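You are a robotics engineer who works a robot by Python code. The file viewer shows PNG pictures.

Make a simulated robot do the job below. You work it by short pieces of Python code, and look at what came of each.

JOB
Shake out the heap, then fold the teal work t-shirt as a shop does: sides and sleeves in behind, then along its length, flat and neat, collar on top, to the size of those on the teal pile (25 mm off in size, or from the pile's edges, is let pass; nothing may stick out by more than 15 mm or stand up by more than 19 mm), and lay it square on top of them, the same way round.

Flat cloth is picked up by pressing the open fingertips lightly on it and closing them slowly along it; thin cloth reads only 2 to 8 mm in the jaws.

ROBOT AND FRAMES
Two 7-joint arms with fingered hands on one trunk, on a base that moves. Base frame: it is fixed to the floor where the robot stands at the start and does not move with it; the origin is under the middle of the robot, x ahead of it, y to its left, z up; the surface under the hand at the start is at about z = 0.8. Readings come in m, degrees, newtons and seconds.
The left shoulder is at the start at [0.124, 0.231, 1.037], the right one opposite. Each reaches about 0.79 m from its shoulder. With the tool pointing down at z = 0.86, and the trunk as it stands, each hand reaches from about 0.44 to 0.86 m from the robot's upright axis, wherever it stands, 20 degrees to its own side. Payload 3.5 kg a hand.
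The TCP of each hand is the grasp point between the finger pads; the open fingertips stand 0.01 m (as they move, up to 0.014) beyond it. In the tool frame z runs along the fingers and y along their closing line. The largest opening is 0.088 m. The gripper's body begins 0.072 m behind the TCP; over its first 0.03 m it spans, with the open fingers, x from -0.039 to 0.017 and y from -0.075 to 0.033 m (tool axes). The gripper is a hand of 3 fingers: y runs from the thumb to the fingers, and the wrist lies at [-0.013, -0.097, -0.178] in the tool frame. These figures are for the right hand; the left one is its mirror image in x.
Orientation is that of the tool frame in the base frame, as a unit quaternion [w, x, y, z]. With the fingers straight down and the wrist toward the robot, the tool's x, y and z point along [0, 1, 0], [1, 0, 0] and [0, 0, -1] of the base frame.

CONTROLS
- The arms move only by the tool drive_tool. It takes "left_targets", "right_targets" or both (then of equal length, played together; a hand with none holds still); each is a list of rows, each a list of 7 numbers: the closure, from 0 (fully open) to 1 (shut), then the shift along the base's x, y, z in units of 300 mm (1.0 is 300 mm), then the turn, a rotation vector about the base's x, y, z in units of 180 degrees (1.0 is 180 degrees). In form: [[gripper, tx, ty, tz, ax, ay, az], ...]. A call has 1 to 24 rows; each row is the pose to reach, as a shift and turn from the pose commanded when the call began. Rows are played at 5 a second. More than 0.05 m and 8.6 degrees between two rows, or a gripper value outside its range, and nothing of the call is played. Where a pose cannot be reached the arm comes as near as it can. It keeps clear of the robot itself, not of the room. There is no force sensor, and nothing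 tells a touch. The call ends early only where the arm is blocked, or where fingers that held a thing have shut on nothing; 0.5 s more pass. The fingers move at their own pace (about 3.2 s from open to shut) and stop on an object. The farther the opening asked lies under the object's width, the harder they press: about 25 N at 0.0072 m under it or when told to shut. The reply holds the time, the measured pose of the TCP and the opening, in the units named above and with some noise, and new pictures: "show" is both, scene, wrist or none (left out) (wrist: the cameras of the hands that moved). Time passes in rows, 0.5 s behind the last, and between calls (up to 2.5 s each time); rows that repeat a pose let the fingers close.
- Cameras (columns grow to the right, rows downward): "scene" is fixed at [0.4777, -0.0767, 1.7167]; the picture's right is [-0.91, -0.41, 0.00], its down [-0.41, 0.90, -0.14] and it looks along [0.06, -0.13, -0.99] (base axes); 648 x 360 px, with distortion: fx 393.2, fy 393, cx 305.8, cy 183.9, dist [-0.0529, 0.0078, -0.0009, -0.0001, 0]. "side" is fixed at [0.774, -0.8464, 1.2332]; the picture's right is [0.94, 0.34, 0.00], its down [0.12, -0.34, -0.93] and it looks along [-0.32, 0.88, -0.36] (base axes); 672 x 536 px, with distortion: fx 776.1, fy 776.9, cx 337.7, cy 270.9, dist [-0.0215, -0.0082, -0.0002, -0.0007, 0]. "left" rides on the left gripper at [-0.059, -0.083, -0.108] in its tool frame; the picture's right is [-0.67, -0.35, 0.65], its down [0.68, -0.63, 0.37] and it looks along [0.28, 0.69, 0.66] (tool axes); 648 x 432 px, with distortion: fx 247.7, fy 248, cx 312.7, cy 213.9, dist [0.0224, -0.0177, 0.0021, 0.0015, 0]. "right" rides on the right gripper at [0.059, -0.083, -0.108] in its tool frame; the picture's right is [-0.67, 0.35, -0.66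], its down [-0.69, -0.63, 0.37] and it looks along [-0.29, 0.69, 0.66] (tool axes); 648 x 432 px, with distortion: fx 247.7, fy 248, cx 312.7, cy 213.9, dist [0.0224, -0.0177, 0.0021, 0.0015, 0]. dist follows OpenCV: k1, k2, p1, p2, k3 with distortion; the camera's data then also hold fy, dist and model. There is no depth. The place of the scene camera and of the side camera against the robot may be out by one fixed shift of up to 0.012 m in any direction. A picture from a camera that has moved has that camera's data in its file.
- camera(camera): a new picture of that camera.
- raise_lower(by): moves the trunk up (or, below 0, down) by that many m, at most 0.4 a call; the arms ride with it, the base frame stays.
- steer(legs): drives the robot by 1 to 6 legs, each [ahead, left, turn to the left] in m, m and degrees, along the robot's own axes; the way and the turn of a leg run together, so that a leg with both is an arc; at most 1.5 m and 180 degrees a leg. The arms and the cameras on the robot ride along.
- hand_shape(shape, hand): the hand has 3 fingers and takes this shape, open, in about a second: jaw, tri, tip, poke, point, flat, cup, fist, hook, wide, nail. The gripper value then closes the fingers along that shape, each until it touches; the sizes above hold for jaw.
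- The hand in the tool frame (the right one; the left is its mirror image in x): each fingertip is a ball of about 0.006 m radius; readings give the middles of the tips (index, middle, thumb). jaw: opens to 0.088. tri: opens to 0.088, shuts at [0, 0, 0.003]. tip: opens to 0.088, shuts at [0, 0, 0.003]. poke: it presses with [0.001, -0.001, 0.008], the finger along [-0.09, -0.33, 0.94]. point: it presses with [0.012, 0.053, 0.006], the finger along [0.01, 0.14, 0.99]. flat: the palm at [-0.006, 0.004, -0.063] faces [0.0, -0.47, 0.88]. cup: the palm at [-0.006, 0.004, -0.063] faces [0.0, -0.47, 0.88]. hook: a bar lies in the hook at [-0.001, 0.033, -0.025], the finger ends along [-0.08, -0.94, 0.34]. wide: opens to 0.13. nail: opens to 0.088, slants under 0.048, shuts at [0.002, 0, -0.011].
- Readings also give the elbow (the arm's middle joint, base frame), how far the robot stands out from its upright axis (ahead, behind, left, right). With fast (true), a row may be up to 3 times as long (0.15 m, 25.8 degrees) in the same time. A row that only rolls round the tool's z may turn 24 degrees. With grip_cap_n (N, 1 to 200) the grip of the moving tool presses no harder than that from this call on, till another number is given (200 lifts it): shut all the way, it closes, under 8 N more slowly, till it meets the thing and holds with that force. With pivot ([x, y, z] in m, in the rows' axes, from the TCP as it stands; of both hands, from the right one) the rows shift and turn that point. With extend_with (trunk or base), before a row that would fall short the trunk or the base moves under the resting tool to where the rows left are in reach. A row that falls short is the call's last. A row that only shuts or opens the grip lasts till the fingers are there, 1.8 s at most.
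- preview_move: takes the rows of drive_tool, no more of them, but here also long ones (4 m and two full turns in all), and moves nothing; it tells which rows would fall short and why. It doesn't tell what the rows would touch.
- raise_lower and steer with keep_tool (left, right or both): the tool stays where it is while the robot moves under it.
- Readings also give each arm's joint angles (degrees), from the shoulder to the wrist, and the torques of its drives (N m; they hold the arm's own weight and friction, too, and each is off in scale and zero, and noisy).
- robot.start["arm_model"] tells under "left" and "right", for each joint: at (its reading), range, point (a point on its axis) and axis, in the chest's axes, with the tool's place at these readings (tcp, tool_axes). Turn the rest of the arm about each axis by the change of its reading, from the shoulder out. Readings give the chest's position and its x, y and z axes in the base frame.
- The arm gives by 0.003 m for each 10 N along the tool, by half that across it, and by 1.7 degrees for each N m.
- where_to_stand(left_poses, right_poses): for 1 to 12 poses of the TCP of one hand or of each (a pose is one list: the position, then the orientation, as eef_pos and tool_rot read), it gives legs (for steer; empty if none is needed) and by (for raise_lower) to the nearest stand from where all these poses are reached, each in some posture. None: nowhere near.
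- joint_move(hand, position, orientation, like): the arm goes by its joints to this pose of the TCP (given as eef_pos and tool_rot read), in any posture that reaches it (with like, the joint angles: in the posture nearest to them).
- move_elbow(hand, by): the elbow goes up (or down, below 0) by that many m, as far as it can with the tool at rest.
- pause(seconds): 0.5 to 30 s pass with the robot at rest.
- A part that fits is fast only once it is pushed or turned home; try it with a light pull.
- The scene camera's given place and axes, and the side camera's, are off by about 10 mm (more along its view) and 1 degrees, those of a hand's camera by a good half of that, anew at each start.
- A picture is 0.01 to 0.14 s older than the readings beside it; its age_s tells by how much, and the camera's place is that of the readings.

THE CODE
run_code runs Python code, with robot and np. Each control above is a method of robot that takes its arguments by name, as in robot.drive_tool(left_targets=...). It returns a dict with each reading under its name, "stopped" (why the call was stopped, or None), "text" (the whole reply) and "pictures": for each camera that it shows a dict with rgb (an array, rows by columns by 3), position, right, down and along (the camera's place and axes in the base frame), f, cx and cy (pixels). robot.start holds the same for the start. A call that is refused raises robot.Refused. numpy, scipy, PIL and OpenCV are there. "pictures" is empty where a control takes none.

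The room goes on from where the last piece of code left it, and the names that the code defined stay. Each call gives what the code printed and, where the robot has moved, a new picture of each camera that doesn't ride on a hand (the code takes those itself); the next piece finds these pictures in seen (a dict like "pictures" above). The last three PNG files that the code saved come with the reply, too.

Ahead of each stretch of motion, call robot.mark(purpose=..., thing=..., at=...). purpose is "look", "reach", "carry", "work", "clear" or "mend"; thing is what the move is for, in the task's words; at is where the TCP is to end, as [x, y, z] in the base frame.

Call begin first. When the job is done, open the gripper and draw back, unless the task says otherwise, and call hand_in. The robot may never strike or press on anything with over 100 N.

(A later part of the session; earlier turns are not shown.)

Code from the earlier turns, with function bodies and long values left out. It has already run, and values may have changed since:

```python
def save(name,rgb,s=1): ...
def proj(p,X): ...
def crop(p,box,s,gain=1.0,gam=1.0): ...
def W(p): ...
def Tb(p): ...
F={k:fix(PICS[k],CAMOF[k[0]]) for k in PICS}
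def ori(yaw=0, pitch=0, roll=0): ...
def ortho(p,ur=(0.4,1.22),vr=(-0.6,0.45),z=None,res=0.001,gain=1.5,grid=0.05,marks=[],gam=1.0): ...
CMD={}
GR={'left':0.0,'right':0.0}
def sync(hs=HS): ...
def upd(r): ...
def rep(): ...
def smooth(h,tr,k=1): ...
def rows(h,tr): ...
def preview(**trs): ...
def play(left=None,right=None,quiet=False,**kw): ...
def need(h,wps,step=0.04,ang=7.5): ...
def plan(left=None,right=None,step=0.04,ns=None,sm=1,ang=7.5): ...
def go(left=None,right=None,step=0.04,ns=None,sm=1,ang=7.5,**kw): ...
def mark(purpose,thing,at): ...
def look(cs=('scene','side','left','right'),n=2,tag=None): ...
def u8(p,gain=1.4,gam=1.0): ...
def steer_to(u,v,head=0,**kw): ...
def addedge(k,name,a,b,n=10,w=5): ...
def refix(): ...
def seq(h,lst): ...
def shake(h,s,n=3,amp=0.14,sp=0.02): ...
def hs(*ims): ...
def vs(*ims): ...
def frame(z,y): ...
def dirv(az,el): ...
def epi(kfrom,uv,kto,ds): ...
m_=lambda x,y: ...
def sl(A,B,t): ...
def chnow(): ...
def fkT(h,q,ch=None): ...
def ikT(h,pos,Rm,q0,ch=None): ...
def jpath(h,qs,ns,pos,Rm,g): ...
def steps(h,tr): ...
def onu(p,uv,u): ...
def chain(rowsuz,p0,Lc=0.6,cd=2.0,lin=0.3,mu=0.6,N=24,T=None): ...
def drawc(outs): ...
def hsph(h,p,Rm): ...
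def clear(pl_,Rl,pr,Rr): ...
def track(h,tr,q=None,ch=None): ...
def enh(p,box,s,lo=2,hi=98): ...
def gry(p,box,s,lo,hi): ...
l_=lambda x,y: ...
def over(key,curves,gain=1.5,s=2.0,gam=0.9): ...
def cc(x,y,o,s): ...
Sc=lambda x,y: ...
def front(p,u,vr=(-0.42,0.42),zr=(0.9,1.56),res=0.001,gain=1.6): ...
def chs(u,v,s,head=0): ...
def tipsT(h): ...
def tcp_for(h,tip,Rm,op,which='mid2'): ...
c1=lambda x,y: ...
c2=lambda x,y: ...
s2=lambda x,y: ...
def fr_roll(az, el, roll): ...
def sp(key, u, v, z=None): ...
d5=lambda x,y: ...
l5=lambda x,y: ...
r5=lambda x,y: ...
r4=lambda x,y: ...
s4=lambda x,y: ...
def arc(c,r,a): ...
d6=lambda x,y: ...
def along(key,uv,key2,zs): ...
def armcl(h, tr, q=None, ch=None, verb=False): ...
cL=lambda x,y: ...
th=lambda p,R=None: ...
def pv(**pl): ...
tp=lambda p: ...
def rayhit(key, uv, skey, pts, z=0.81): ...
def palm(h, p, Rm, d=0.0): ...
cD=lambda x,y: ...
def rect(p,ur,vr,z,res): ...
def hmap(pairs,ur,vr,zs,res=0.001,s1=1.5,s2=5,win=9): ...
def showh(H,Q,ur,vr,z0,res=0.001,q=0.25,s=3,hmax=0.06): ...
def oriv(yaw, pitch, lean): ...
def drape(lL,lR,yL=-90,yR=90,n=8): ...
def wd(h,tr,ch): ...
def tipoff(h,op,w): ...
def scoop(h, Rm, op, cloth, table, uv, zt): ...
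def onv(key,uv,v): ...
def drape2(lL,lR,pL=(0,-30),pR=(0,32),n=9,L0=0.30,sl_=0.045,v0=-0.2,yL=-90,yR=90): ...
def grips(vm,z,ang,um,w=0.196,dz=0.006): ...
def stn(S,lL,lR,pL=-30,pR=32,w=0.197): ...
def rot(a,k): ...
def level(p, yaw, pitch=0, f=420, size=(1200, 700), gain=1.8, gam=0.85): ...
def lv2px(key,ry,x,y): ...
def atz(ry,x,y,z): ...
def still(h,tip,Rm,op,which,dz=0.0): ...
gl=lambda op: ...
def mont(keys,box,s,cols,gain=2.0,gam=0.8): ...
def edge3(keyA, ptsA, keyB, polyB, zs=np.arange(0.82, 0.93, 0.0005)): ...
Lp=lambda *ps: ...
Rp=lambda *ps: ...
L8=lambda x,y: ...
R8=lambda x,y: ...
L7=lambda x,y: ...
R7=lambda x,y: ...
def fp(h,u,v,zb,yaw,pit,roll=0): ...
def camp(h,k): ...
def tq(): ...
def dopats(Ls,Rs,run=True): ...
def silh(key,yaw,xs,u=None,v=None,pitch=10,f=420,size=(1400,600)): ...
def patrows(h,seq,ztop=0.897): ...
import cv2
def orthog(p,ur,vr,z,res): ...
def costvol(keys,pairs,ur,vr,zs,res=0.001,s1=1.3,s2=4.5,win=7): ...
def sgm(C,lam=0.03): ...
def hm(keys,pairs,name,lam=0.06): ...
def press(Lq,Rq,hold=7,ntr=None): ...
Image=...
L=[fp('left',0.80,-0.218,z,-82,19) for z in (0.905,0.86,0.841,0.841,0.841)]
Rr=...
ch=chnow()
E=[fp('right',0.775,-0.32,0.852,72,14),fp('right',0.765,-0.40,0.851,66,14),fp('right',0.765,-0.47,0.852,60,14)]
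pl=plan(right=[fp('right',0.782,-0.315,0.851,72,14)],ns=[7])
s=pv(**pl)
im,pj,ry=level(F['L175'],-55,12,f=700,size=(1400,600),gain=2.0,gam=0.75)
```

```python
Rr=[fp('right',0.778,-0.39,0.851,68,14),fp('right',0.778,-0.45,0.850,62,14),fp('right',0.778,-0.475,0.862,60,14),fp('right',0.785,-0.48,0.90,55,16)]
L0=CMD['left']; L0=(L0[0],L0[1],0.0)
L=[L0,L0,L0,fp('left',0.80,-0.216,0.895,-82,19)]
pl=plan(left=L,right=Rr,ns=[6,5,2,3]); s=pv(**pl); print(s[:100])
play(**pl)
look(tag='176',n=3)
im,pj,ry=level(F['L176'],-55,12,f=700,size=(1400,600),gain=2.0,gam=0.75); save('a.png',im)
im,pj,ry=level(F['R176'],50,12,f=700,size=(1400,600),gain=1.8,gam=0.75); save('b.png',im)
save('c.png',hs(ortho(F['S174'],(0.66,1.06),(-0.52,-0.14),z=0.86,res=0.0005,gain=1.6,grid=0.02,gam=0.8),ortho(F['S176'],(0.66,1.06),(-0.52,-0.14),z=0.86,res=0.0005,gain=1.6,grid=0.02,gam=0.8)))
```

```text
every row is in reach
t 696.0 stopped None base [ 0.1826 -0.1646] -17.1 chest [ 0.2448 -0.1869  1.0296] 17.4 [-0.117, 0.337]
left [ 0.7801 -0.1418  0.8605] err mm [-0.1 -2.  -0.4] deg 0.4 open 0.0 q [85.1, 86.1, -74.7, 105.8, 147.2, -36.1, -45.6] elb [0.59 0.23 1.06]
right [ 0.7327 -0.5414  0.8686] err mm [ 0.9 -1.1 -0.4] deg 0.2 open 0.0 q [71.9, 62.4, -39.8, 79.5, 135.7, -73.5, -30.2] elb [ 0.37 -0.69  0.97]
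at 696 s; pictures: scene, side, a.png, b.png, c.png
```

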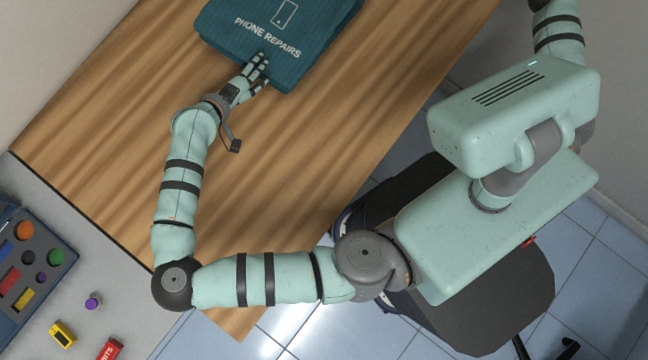

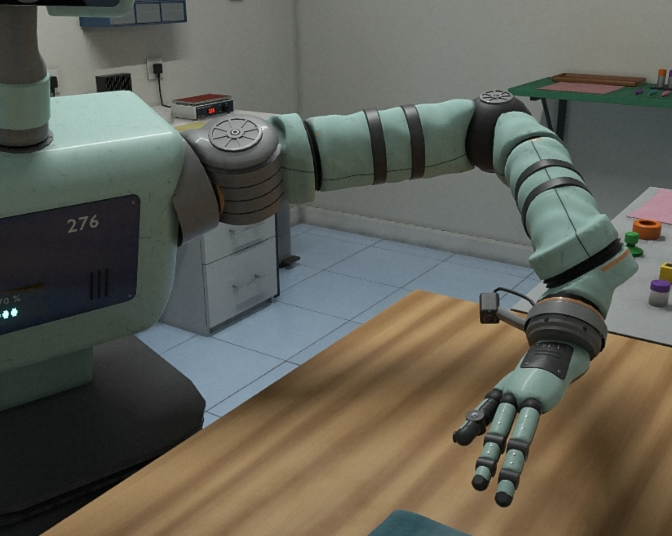

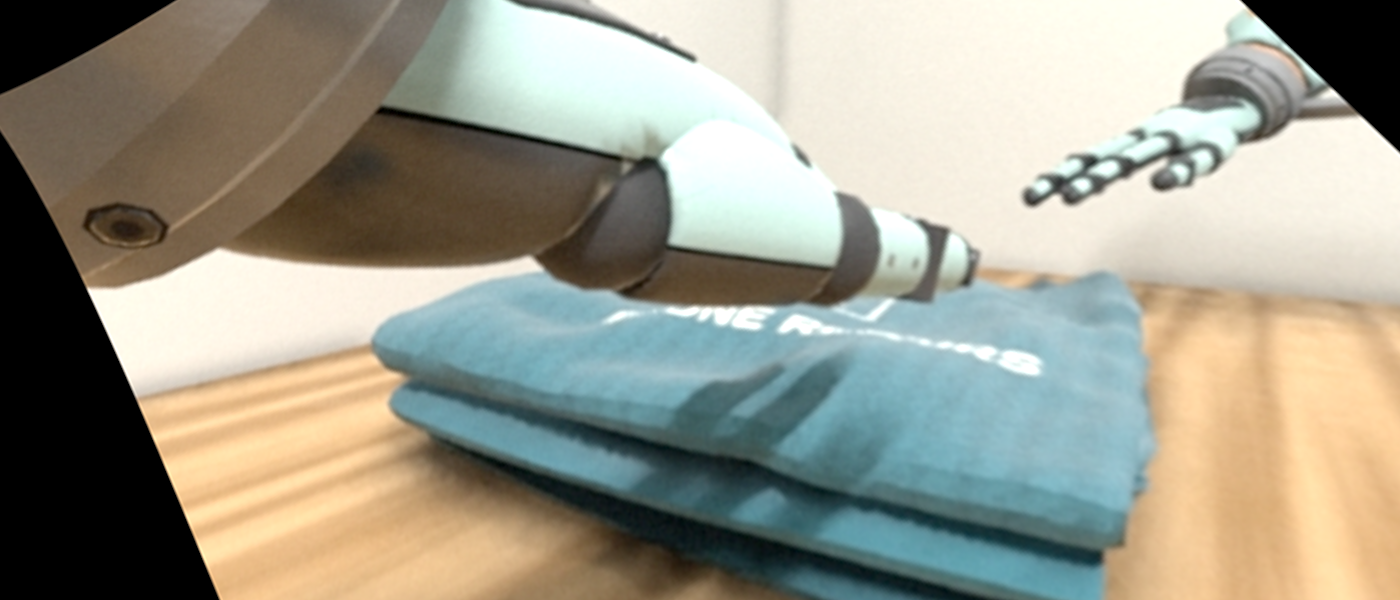

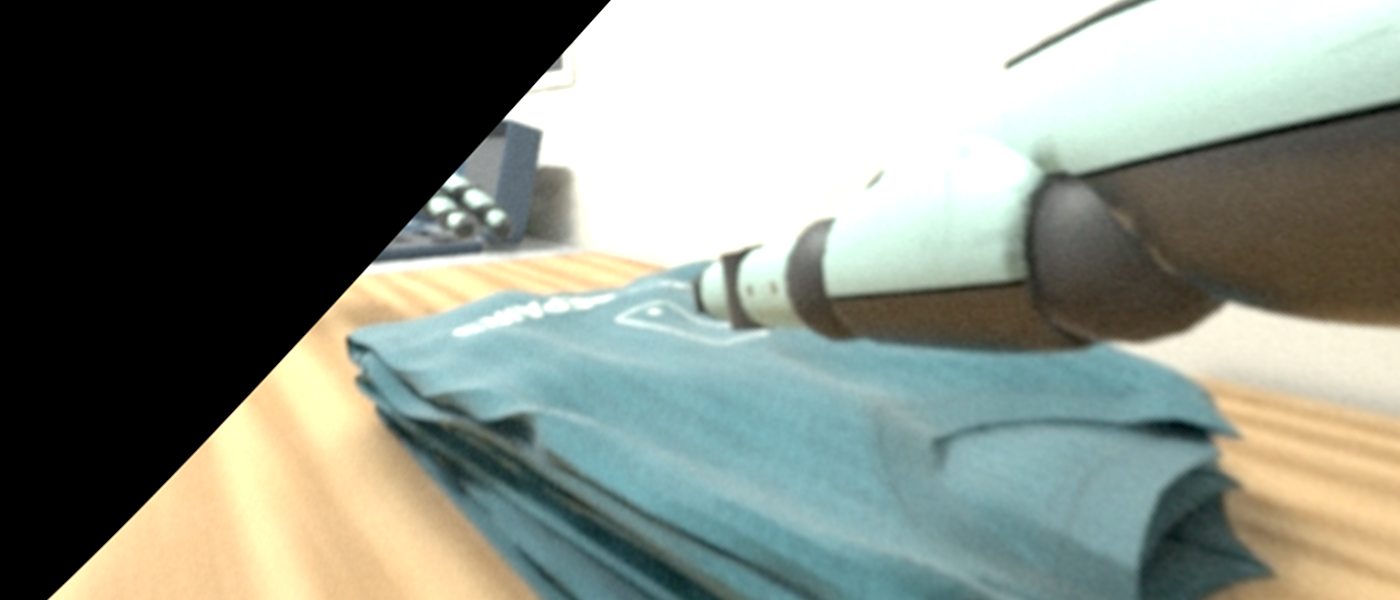

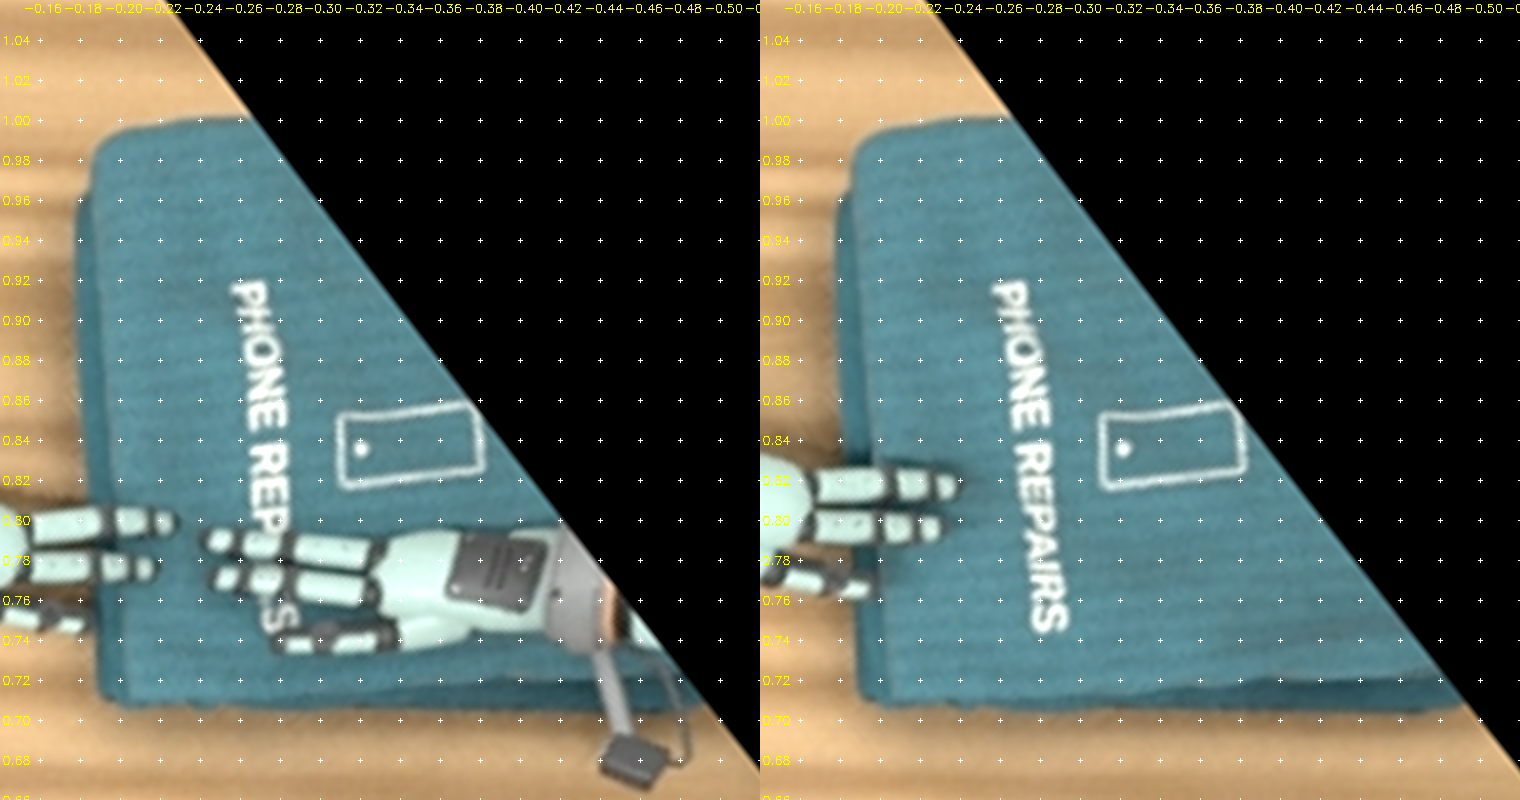

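```python
def ticks(k,yaw,pit,pts,f=1300,size=(1500,420),hs_=(20,25,30,35,40)):
    im,pj,ry=level(F[k],yaw,pit,f=f,size=size,gain=1.6,gam=0.8); A=np.array(im).copy()
    C=Tb(np.array(F[k]['position'])); ya,pa=np.radians(yaw),np.radians(pit)
    fw=np.array((np.cos(ya)*np.cos(pa),np.sin(ya)*np.cos(pa),-np.sin(pa))); rt=np.array((np.sin(ya),-np.cos(ya),0)); dn=np.cross(fw,rt)
    def P2(X):
        d=np.array(X)-C; return (int(size[0]/2+f*(d@rt)/(d@fw)),int(size[1]/2+f*(d@dn)/(d@fw)))
    for v in np.arange(-0.85,0.3,0.05):
        if (np.array((1.187,v,0.797))-C)@fw>0.1: cv2.circle(A,P2((1.187,v,0.797)),2,(255,0,0),-1)
    for (u,v) in pts:
        for hgt in hs_:
            q=P2((u,v,0.838+hgt/1000)); cv2.line(A,(q[0]-8,q[1]),(q[0]+8,q[1]),(255,255,0) if hgt!=30 else (255,0,0),1)
        cv2.putText(A,'%.2f,%.2f'%(u,v),(q[0]-30,q[1]-6),0,0.45,(255,0,255),1)
    return Image.fromarray(A)
save('a.png',ticks('R176',60,13,[(0.785,-0.25),(0.81,-0.24),(0.86,-0.28),(0.965,-0.24),(0.73,-0.37)],f=1600))
save('b.png',hs(crop(F['D173'],(340,470,560,536),3.5,1.6,0.9),crop(F['D176'],(340,470,560,536),3.5,1.6,0.9)))
save('c.png',ticks('L176',-50,15,[(0.975,-0.26),(0.86,-0.28),(0.79,-0.25),(0.73,-0.37)],f=1100,size=(1500,500)))
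print([np.round(proj(F['D176'],W(np.array((0.785,-0.25,z)))),1) for z in (0.86,0.87,0.88)])
```

```text
[array([[454.9, 567.4]]), array([[455.5, 555.5]]), array([[456.2, 543.5]])]
at 696 s; pictures: a.png, b.png, c.png
```

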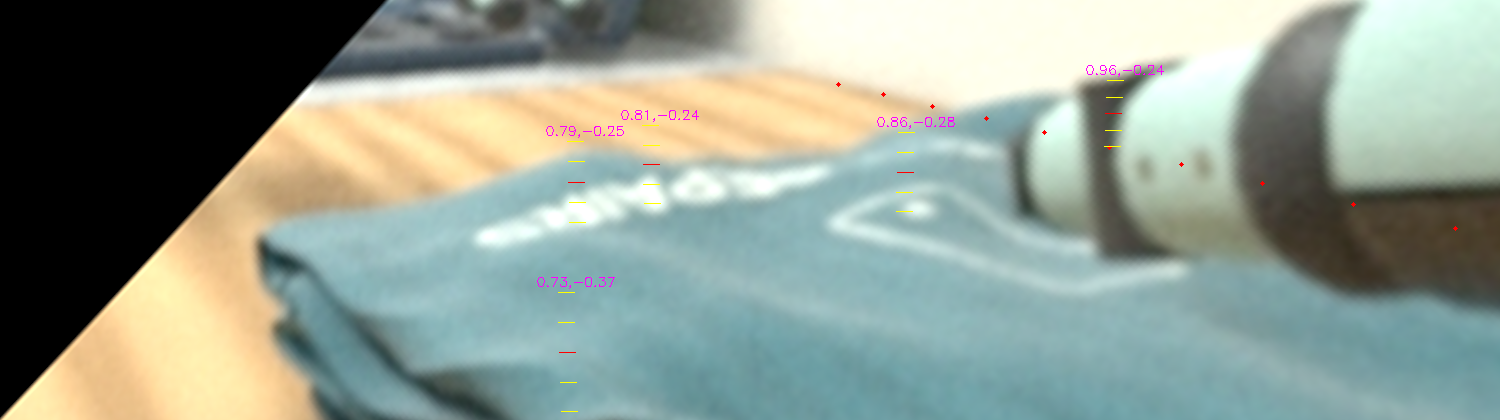

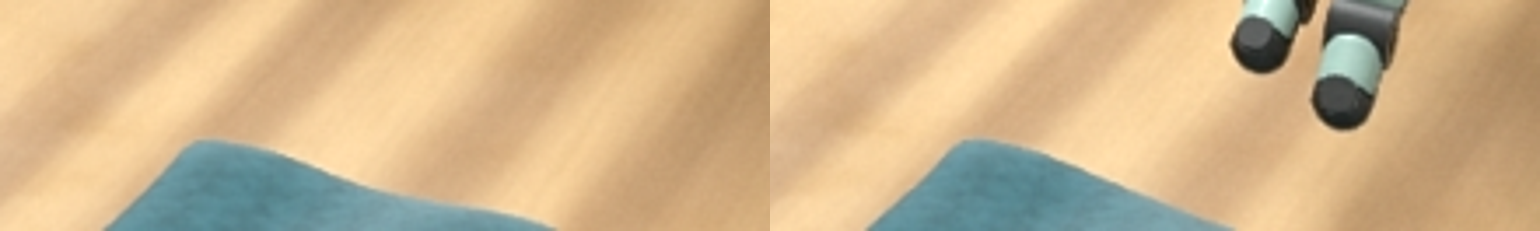

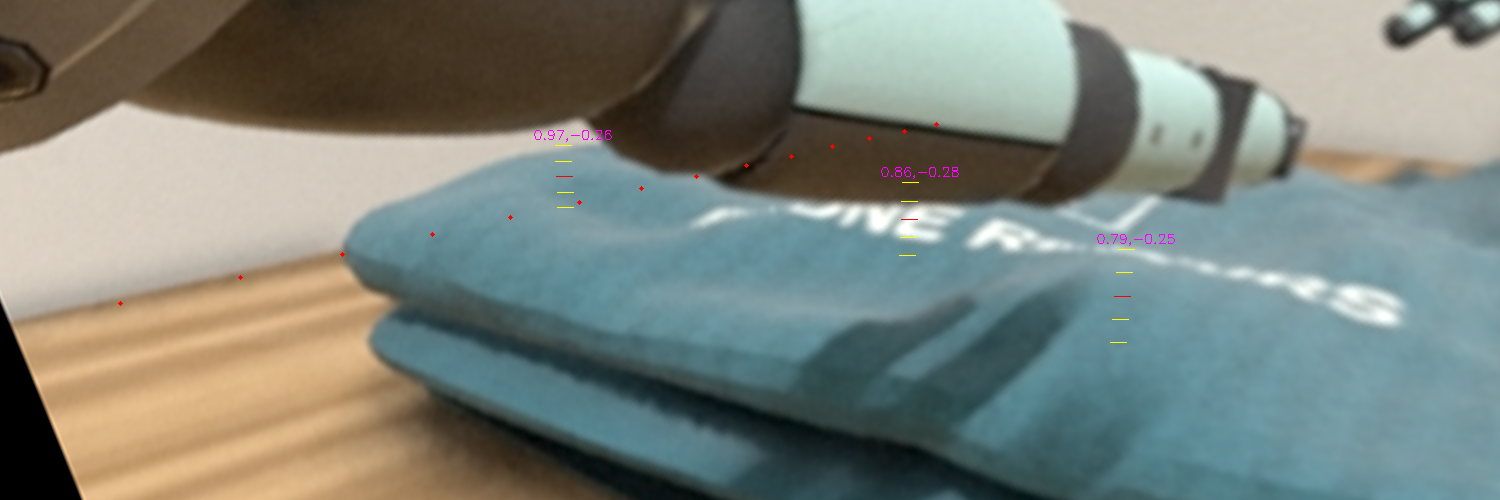

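```python
def lray(k,yaw,pit,f,size,x,y):
    C=Tb(np.array(F[k]['position'])); ya,pa=np.radians(yaw),np.radians(pit)
    fw=np.array((np.cos(ya)*np.cos(pa),np.sin(ya)*np.cos(pa),-np.sin(pa))); rt=np.array((np.sin(ya),-np.cos(ya),0)); dn=np.cross(fw,rt)
    d=fw+rt*(x-size[0]/2)/f+dn*(y-size[1]/2)/f
    return C,d/np.linalg.norm(d)
def tri(*rs):
    A=sum(np.eye(3)-np.outer(d,d) for C,d in rs); b=sum((np.eye(3)-np.outer(d,d))@C for C,d in rs); X=np.linalg.solve(A,b)
    return np.round(X,4),[round(1000*np.linalg.norm(np.cross(X-C,d)),1) for C,d in rs]
for xl,yl in ((1085,252),(1040,275),(1000,300)):
    print(tri(lray('R176',60,13,1600,(1500,420),590,150),lray('L176',-50,15,1100,(1500,500),xl,yl)))
print('S',tri(lray('R176',60,13,1600,(1500,420),480,238),lray('L176',-50,15,1100,(1500,500),1400,320)))
print('far',tri(lray('R176',60,13,1600,(1500,420),1060,94),lray('L176',-50,15,1100,(1500,500),520,162)))
H2,Q2=hm(['R176','S176','L176'],[('R176','S176'),('L176','S176')],'a.png',0.05)
```

```text
(array([ 0.7939, -0.2413,  0.876 ]), [np.float64(2.6), np.float64(2.6)])
(array([ 0.7984, -0.2306,  0.8733]), [np.float64(2.1), np.float64(2.1)])
(array([ 0.8022, -0.2211,  0.8705]), [np.float64(1.2), np.float64(1.2)])
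S (array([ 0.7464, -0.2837,  0.8651]), [np.float64(1.7), np.float64(1.7)])
far (array([ 0.955 , -0.2277,  0.8764]), [np.float64(3.2), np.float64(3.2)])
at 696 s; pictures: a.png
```

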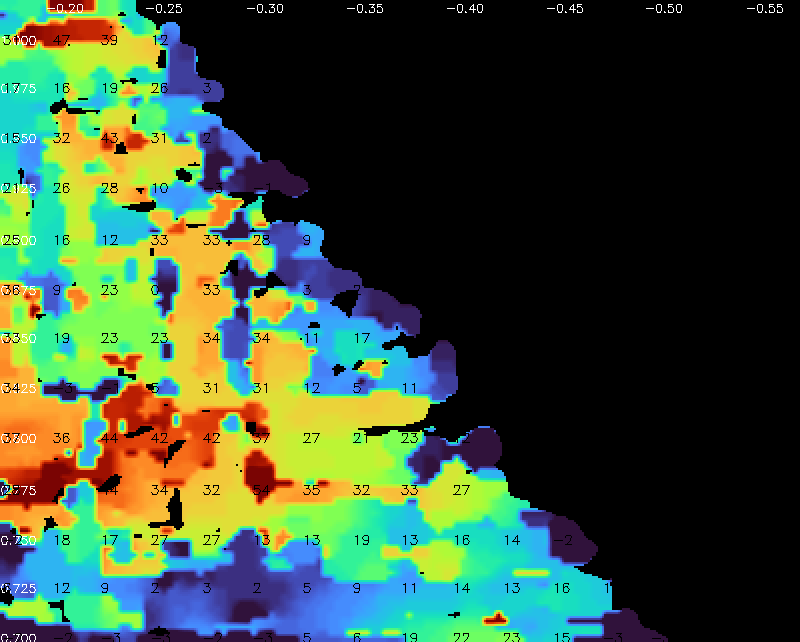

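```python
mL=(np.array((0.80,-0.15,0.975)),oriv(-70,12,6),0.0); mR=(np.array((0.70,-0.53,1.0)),ori(32,6,0),0.0)
mark('clear','teal t-shirt',np.array((0.62,-0.50,1.05)))
pl=plan(left=[mL],right=[mR],ns=[5]); s=pv(**pl); print(s[:200],armcl('right',pl['right'],ch=chnow(),verb=False))
if 'every row' in s:
    play(**pl); look(tag='177',n=4)
    save('a.png',crop(F['R177'],(0,0,648,432),2,1.5,0.8))
    save('b.png',crop(F['L177'],(0,0,648,432),2,1.7,0.8))
    save('c.png',hs(ortho(F['S177'],(0.66,1.06),(-0.62,-0.14),z=0.85,res=0.0006,gain=1.6,grid=0.02,gam=0.8),ortho(F['R177'],(0.66,1.06),(-0.62,-0.14),z=0.85,res=0.0006,gain=1.6,grid=0.02,gam=0.8)))
```

```text
every row is in reach 0.206
t 697.7 stopped None base [ 0.1826 -0.1646] -17.1 chest [ 0.2443 -0.1869  1.0293] 17.4 [-0.117, 0.337]
left [ 0.7998 -0.1526  0.9756] err mm [-0.2 -2.6  0.6] deg 0.2 open 0.0 q [113.6, 87.7, -85.2, 108.6, 121.8, -45.3, 0.9] elb [0.58 0.21 1.13]
right [ 0.7002 -0.5307  0.9995] err mm [ 0.2 -0.7 -0.5] deg 0.2 open 0.0 q [93.5, 76.3, -50.5, 96.9, 123.8, -76.2, 17.0] elb [ 0.35 -0.7   1.08]
at 698 s; pictures: scene, side, a.png, b.png, c.png
```

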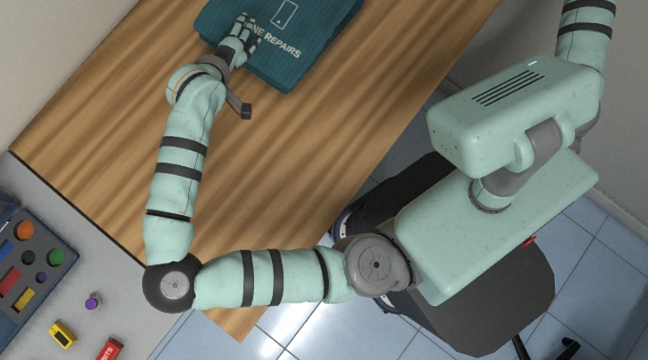

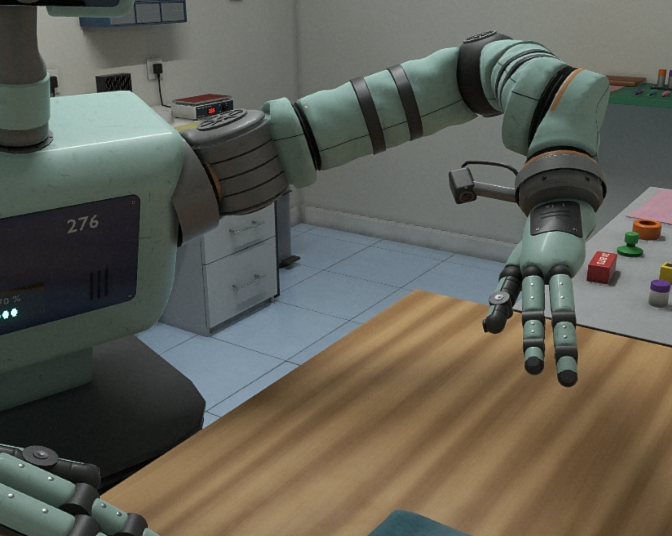

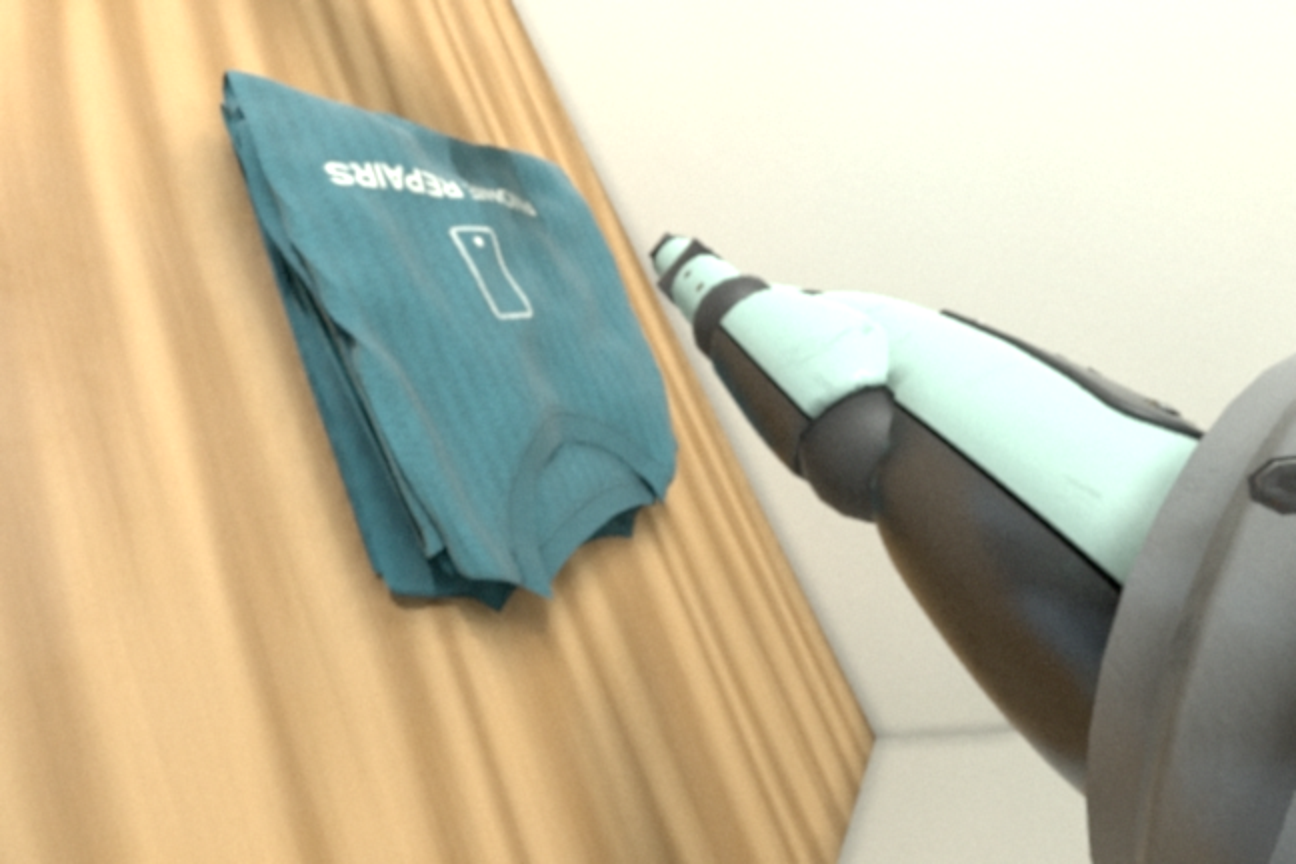

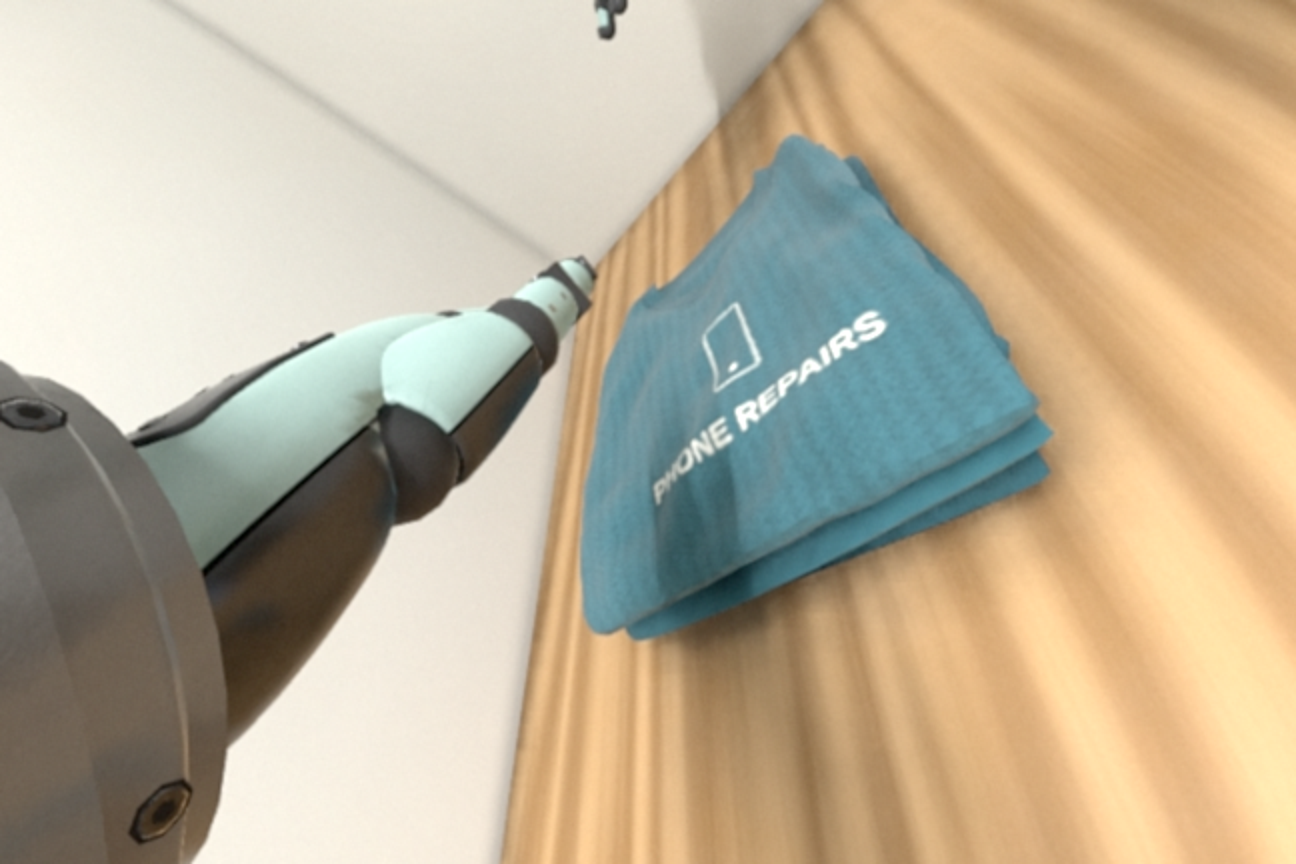

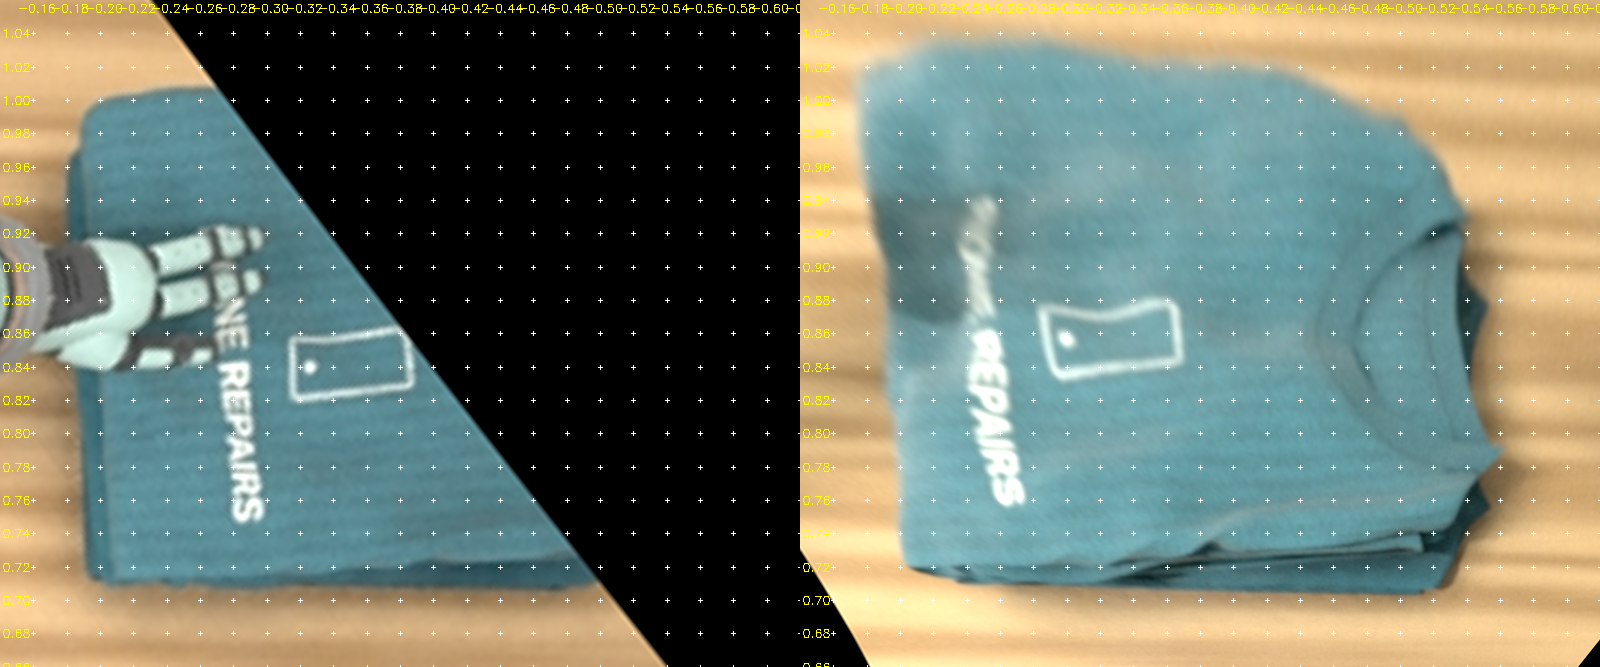

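```python
eL=(np.array((0.70,-0.03,1.03)),oriv(-50,10,4),0.0); eR=(np.array((0.60,-0.50,1.05)),ori(25,5,0),0.0)
pl=plan(left=[eL],right=[eR],ns=[5]); s=pv(**pl); print(s[:200])
armcl('right',[eR],ch=chnow(),verb=True); armcl('left',[eL],ch=chnow(),verb=True)
if 'every row' in s:
    mark('clear','teal t-shirt',eR[0])
    play(**pl); look(tag='178',n=4)
    for h in ('right','left'):
        r=robot.hand_shape(shape='jaw',hand=h); upd(r); GR[h]=0.0
    rep()
    H3,Q3=hm(['R177','R178','L177','L178'],[('R177','R178'),('L177','L178'),('L177','R177'),('L178','R178'),('L177','R178')],'a.png',0.04)
    ins=H3[int((1.02-0.985)/0.001):int((1.02-0.745)/0.001),int((0.215-0.17)/0.001):int((0.47-0.17)/0.001)]
    print('top over pile mm: median, p90, p99',np.round((np.percentile(ins,(50,90,99))-0.838)*1000,1))
    save('b.png',hs(crop(F['L178'],(280,0,648,400),2,1.7,0.8),crop(F['R178'],(40,0,408,400),2,1.5,0.8)))
    save('c.png',ortho(F['S178'],(0.66,1.06),(-0.52,-0.14),z=0.86,res=0.0005,gain=1.6,grid=0.02,gam=0.8))
```

```text
every row is in reach
[ 0.6  -0.5   1.05] elb [ 0.28 -0.71  1.12] wr [ 0.5  -0.56  1.22] 0.361 0.0001 [100.  91. -49. 118. 128. -79.  38.]
[ 0.7  -0.03  1.03] elb [0.46 0.3  1.12] wr [0.62 0.07 1.19] 0.326 0.0 [126. 117. -84. 132. 123. -64.  29.]
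t 699.2 stopped None base [ 0.1826 -0.1645] -17.1 chest [ 0.2424 -0.1861  1.0295] 17.3 [-0.117, 0.337]
left [ 0.699  -0.0318  1.0302] err mm [-1.  -1.8  0.2] deg 0.3 open 0.0 q [122.0, 117.2, -79.2, 131.8, 123.3, -63.8, 29.1] elb [0.45 0.29 1.13]
right [ 0.5996 -0.5004  1.0495] err mm [-0.4 -0.4 -0.5] deg 0.1 open 0.0 q [99.7, 91.0, -48.1, 118.1, 128.4, -80.0, 39.0] elb [ 0.28 -0.71  1.12]
t 701.0 stopped None base [ 0.1826 -0.1646] -17.1 chest [ 0.243  -0.1864  1.0295] 17.3 [-0.117, 0.337]
left [ 0.6995 -0.0316  1.0301] err mm [-0.5 -1.6  0.1] deg 0.3 open 0.0825 q [122.0, 117.2, -79.0, 131.7, 123.4, -64.2, 29.2] elb [0.45 0.29 1.13]
right [ 0.5997 -0.501   1.0493] err mm [-0.3 -1.  -0.7] deg 0.2 open 0.0876 q [99.7, 91.2, -48.0, 118.3, 128.3, -79.9, 38.9] elb [ 0.28 -0.71  1.12]
top over pile mm: median, p90, p99 [29.6 35.  53. ]
at 701 s; pictures: scene, side, a.png, b.png, c.png
```

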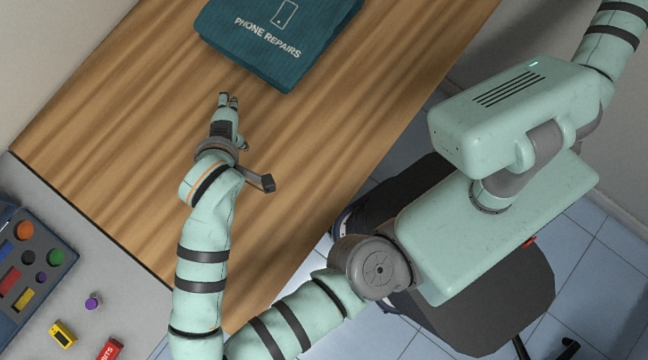

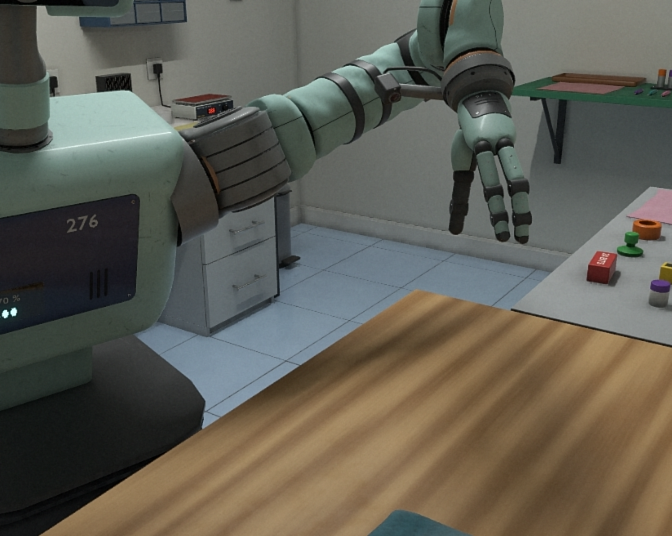

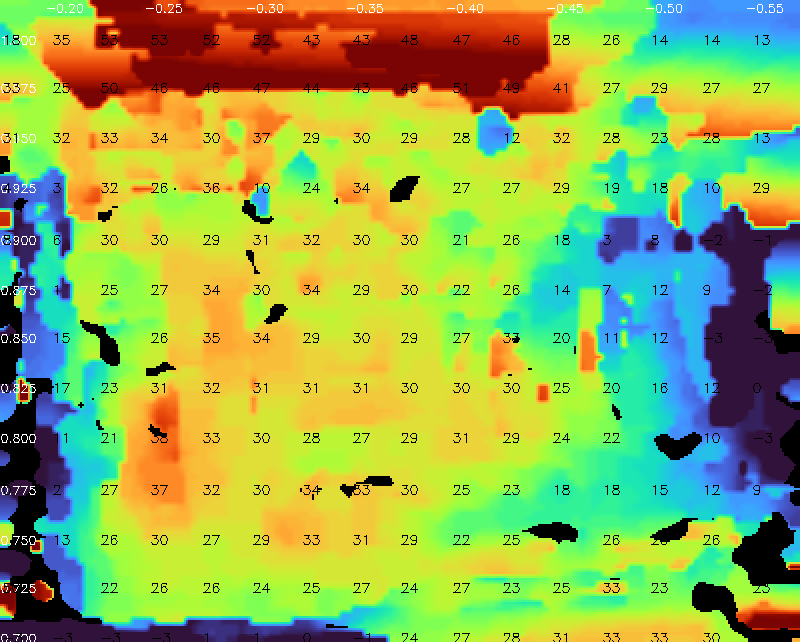

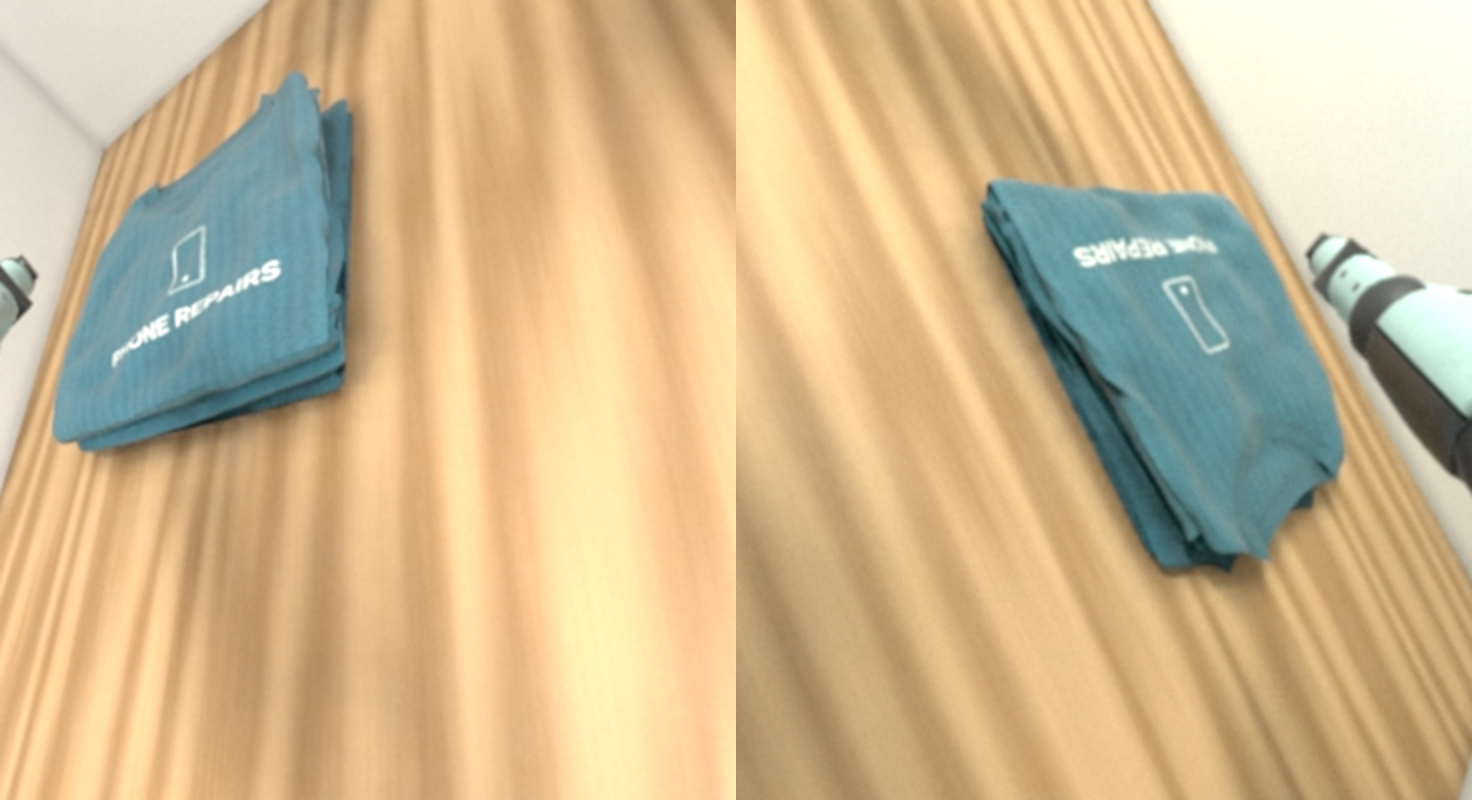

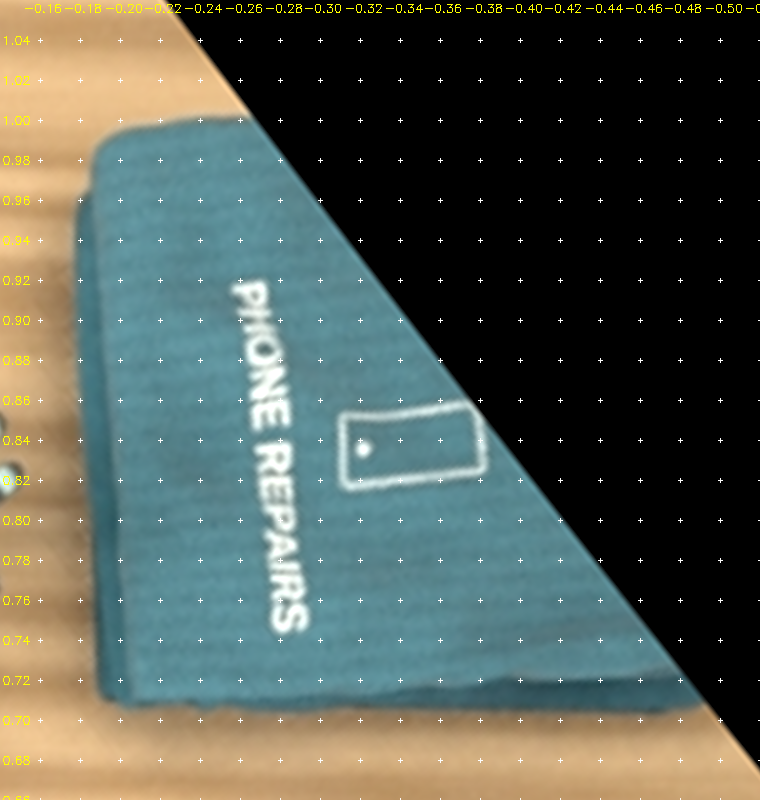

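```python
look(tag='179',n=3)
for k,yaw in (('R178',10),('R177',15)):
    print(k,[tuple(o[2][1:]) for o in silh(k,yaw,range(450,900,45),u=0.985,pitch=35,f=600,size=(1400,600))])
p0=robot.start['pictures']
save('a.png',hs(Image.fromarray(np.asarray(p0['scene']['rgb'],np.uint8)),Image.fromarray(np.asarray(F['S179']['rgb']).astype(np.uint8))))
save('b.png',hs(Image.fromarray(np.asarray(p0['side']['rgb'],np.uint8)),Image.fromarray(np.asarray(F['D179']['rgb']).astype(np.uint8))))
```

```text
R178 [(np.float64(-0.128), np.float64(0.775)), (np.float64(-0.198), np.float64(0.857)), (np.float64(-0.248), np.float64(0.871)), (np.float64(-0.294), np.float64(0.873)), (np.float64(-0.338), np.float64(0.869)), (np.float64(-0.382), np.float64(0.865)), (np.float64(-0.425), np.float64(0.864)), (np.float64(-0.468), np.float64(0.853)), (np.float64(-0.511), np.float64(0.84)), (np.float64(-0.577), np.float64(0.67))]
R177 [(np.float64(-0.213), np.float64(0.864)), (np.float64(-0.257), np.float64(0.874)), (np.float64(-0.298), np.float64(0.875)), (np.float64(-0.337), np.float64(0.871)), (np.float64(-0.374), np.float64(0.867)), (np.float64(-0.411), np.float64(0.867)), (np.float64(-0.447), np.float64(0.862)), (np.float64(-0.482), np.float64(0.85)), (np.float64(-0.518), np.float64(0.834))]
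Traceback (most recent call last):
  File "code319", line 6, in <module>
    save('a.png',hs(Image.fromarray(np.asarray(p0['scene']['rgb'],np.uint8)),Image.fromarray(np.asarray(F['S179']['rgb']).astype(np.uint8))))
                 ~~^^^^^^^^^^^^^^^^^^^^^^^^^^^^^^^^^^^^^^^^^^^^^^^^^^^^^^^^^^^^^^^^^^^^^^^^^^^^^^^^^^^^^^^^^^^^^^^^^^^^^^^^^^^^^^^^^^^^^^^^^
  File "code21", line 3, in hs
    H=max(i.shape[0] for i in ims);return np.hstack([np.pad(i,((0,H-i.shape[0]),(0,0),(0,0))) for i in ims])
  File "code21", line 3, in <genexpr>
    H=max(i.shape[0] for i in ims);return np.hstack([np.pad(i,((0,H-i.shape[0]),(0,0),(0,0))) for i in ims])
          ^^^^^^^
AttributeError: 'Image' object has no attribute 'shape'. Did you mean: 'save'?
at 701 s; pictures: none, as the robot has not moved
```

```python
save('a.png',hs(np.asarray(p0['scene']['rgb'],np.uint8),np.asarray(F['S179']['rgb']).astype(np.uint8)))
save('b.png',hs(np.asarray(p0['side']['rgb'],np.uint8),np.asarray(F['D179']['rgb']).astype(np.uint8)))
```

```text
at 701 s; pictures: a.png, b.png
```

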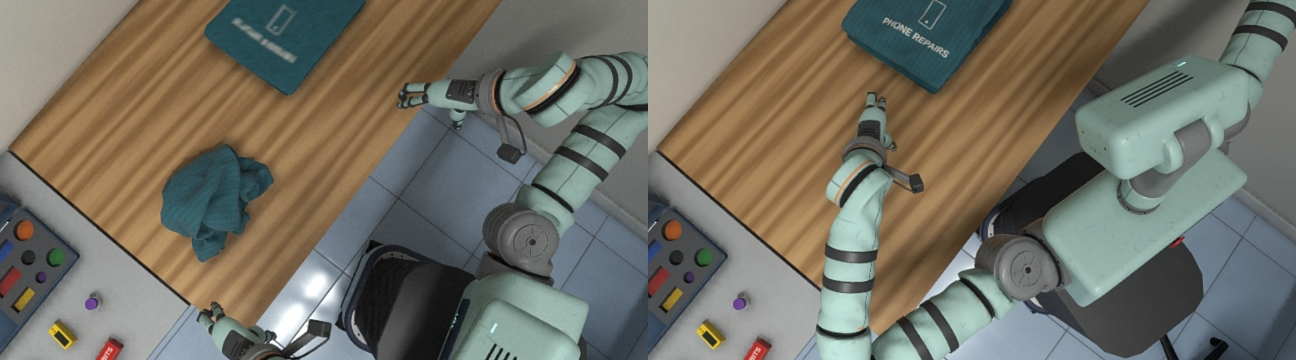

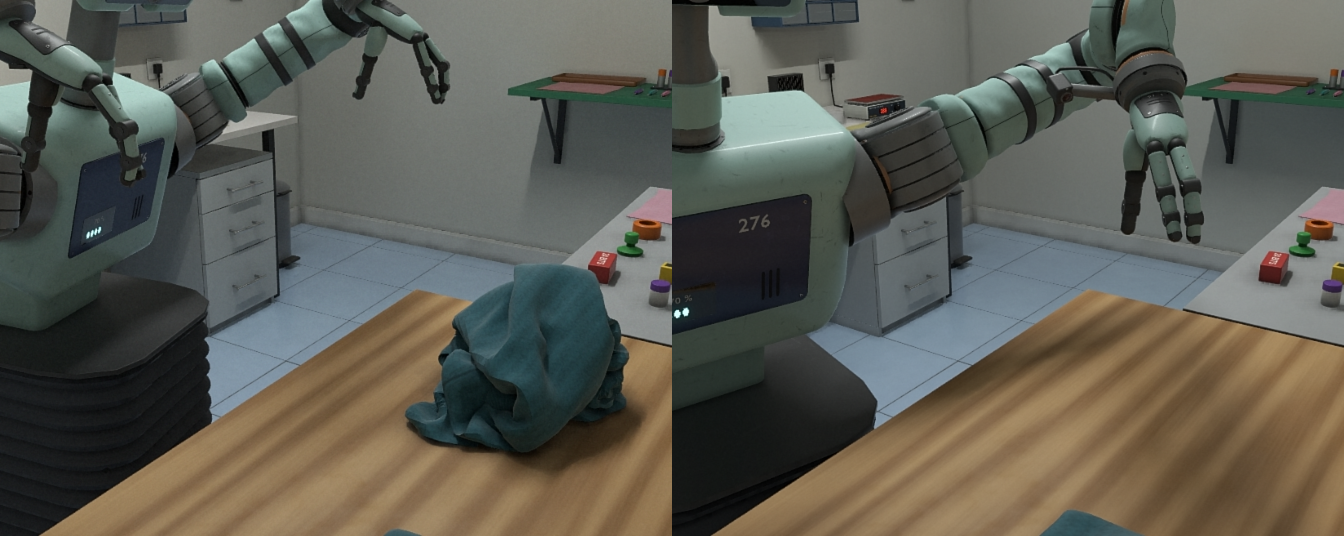

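Request:
hand_in()

```text
Handed in.
```

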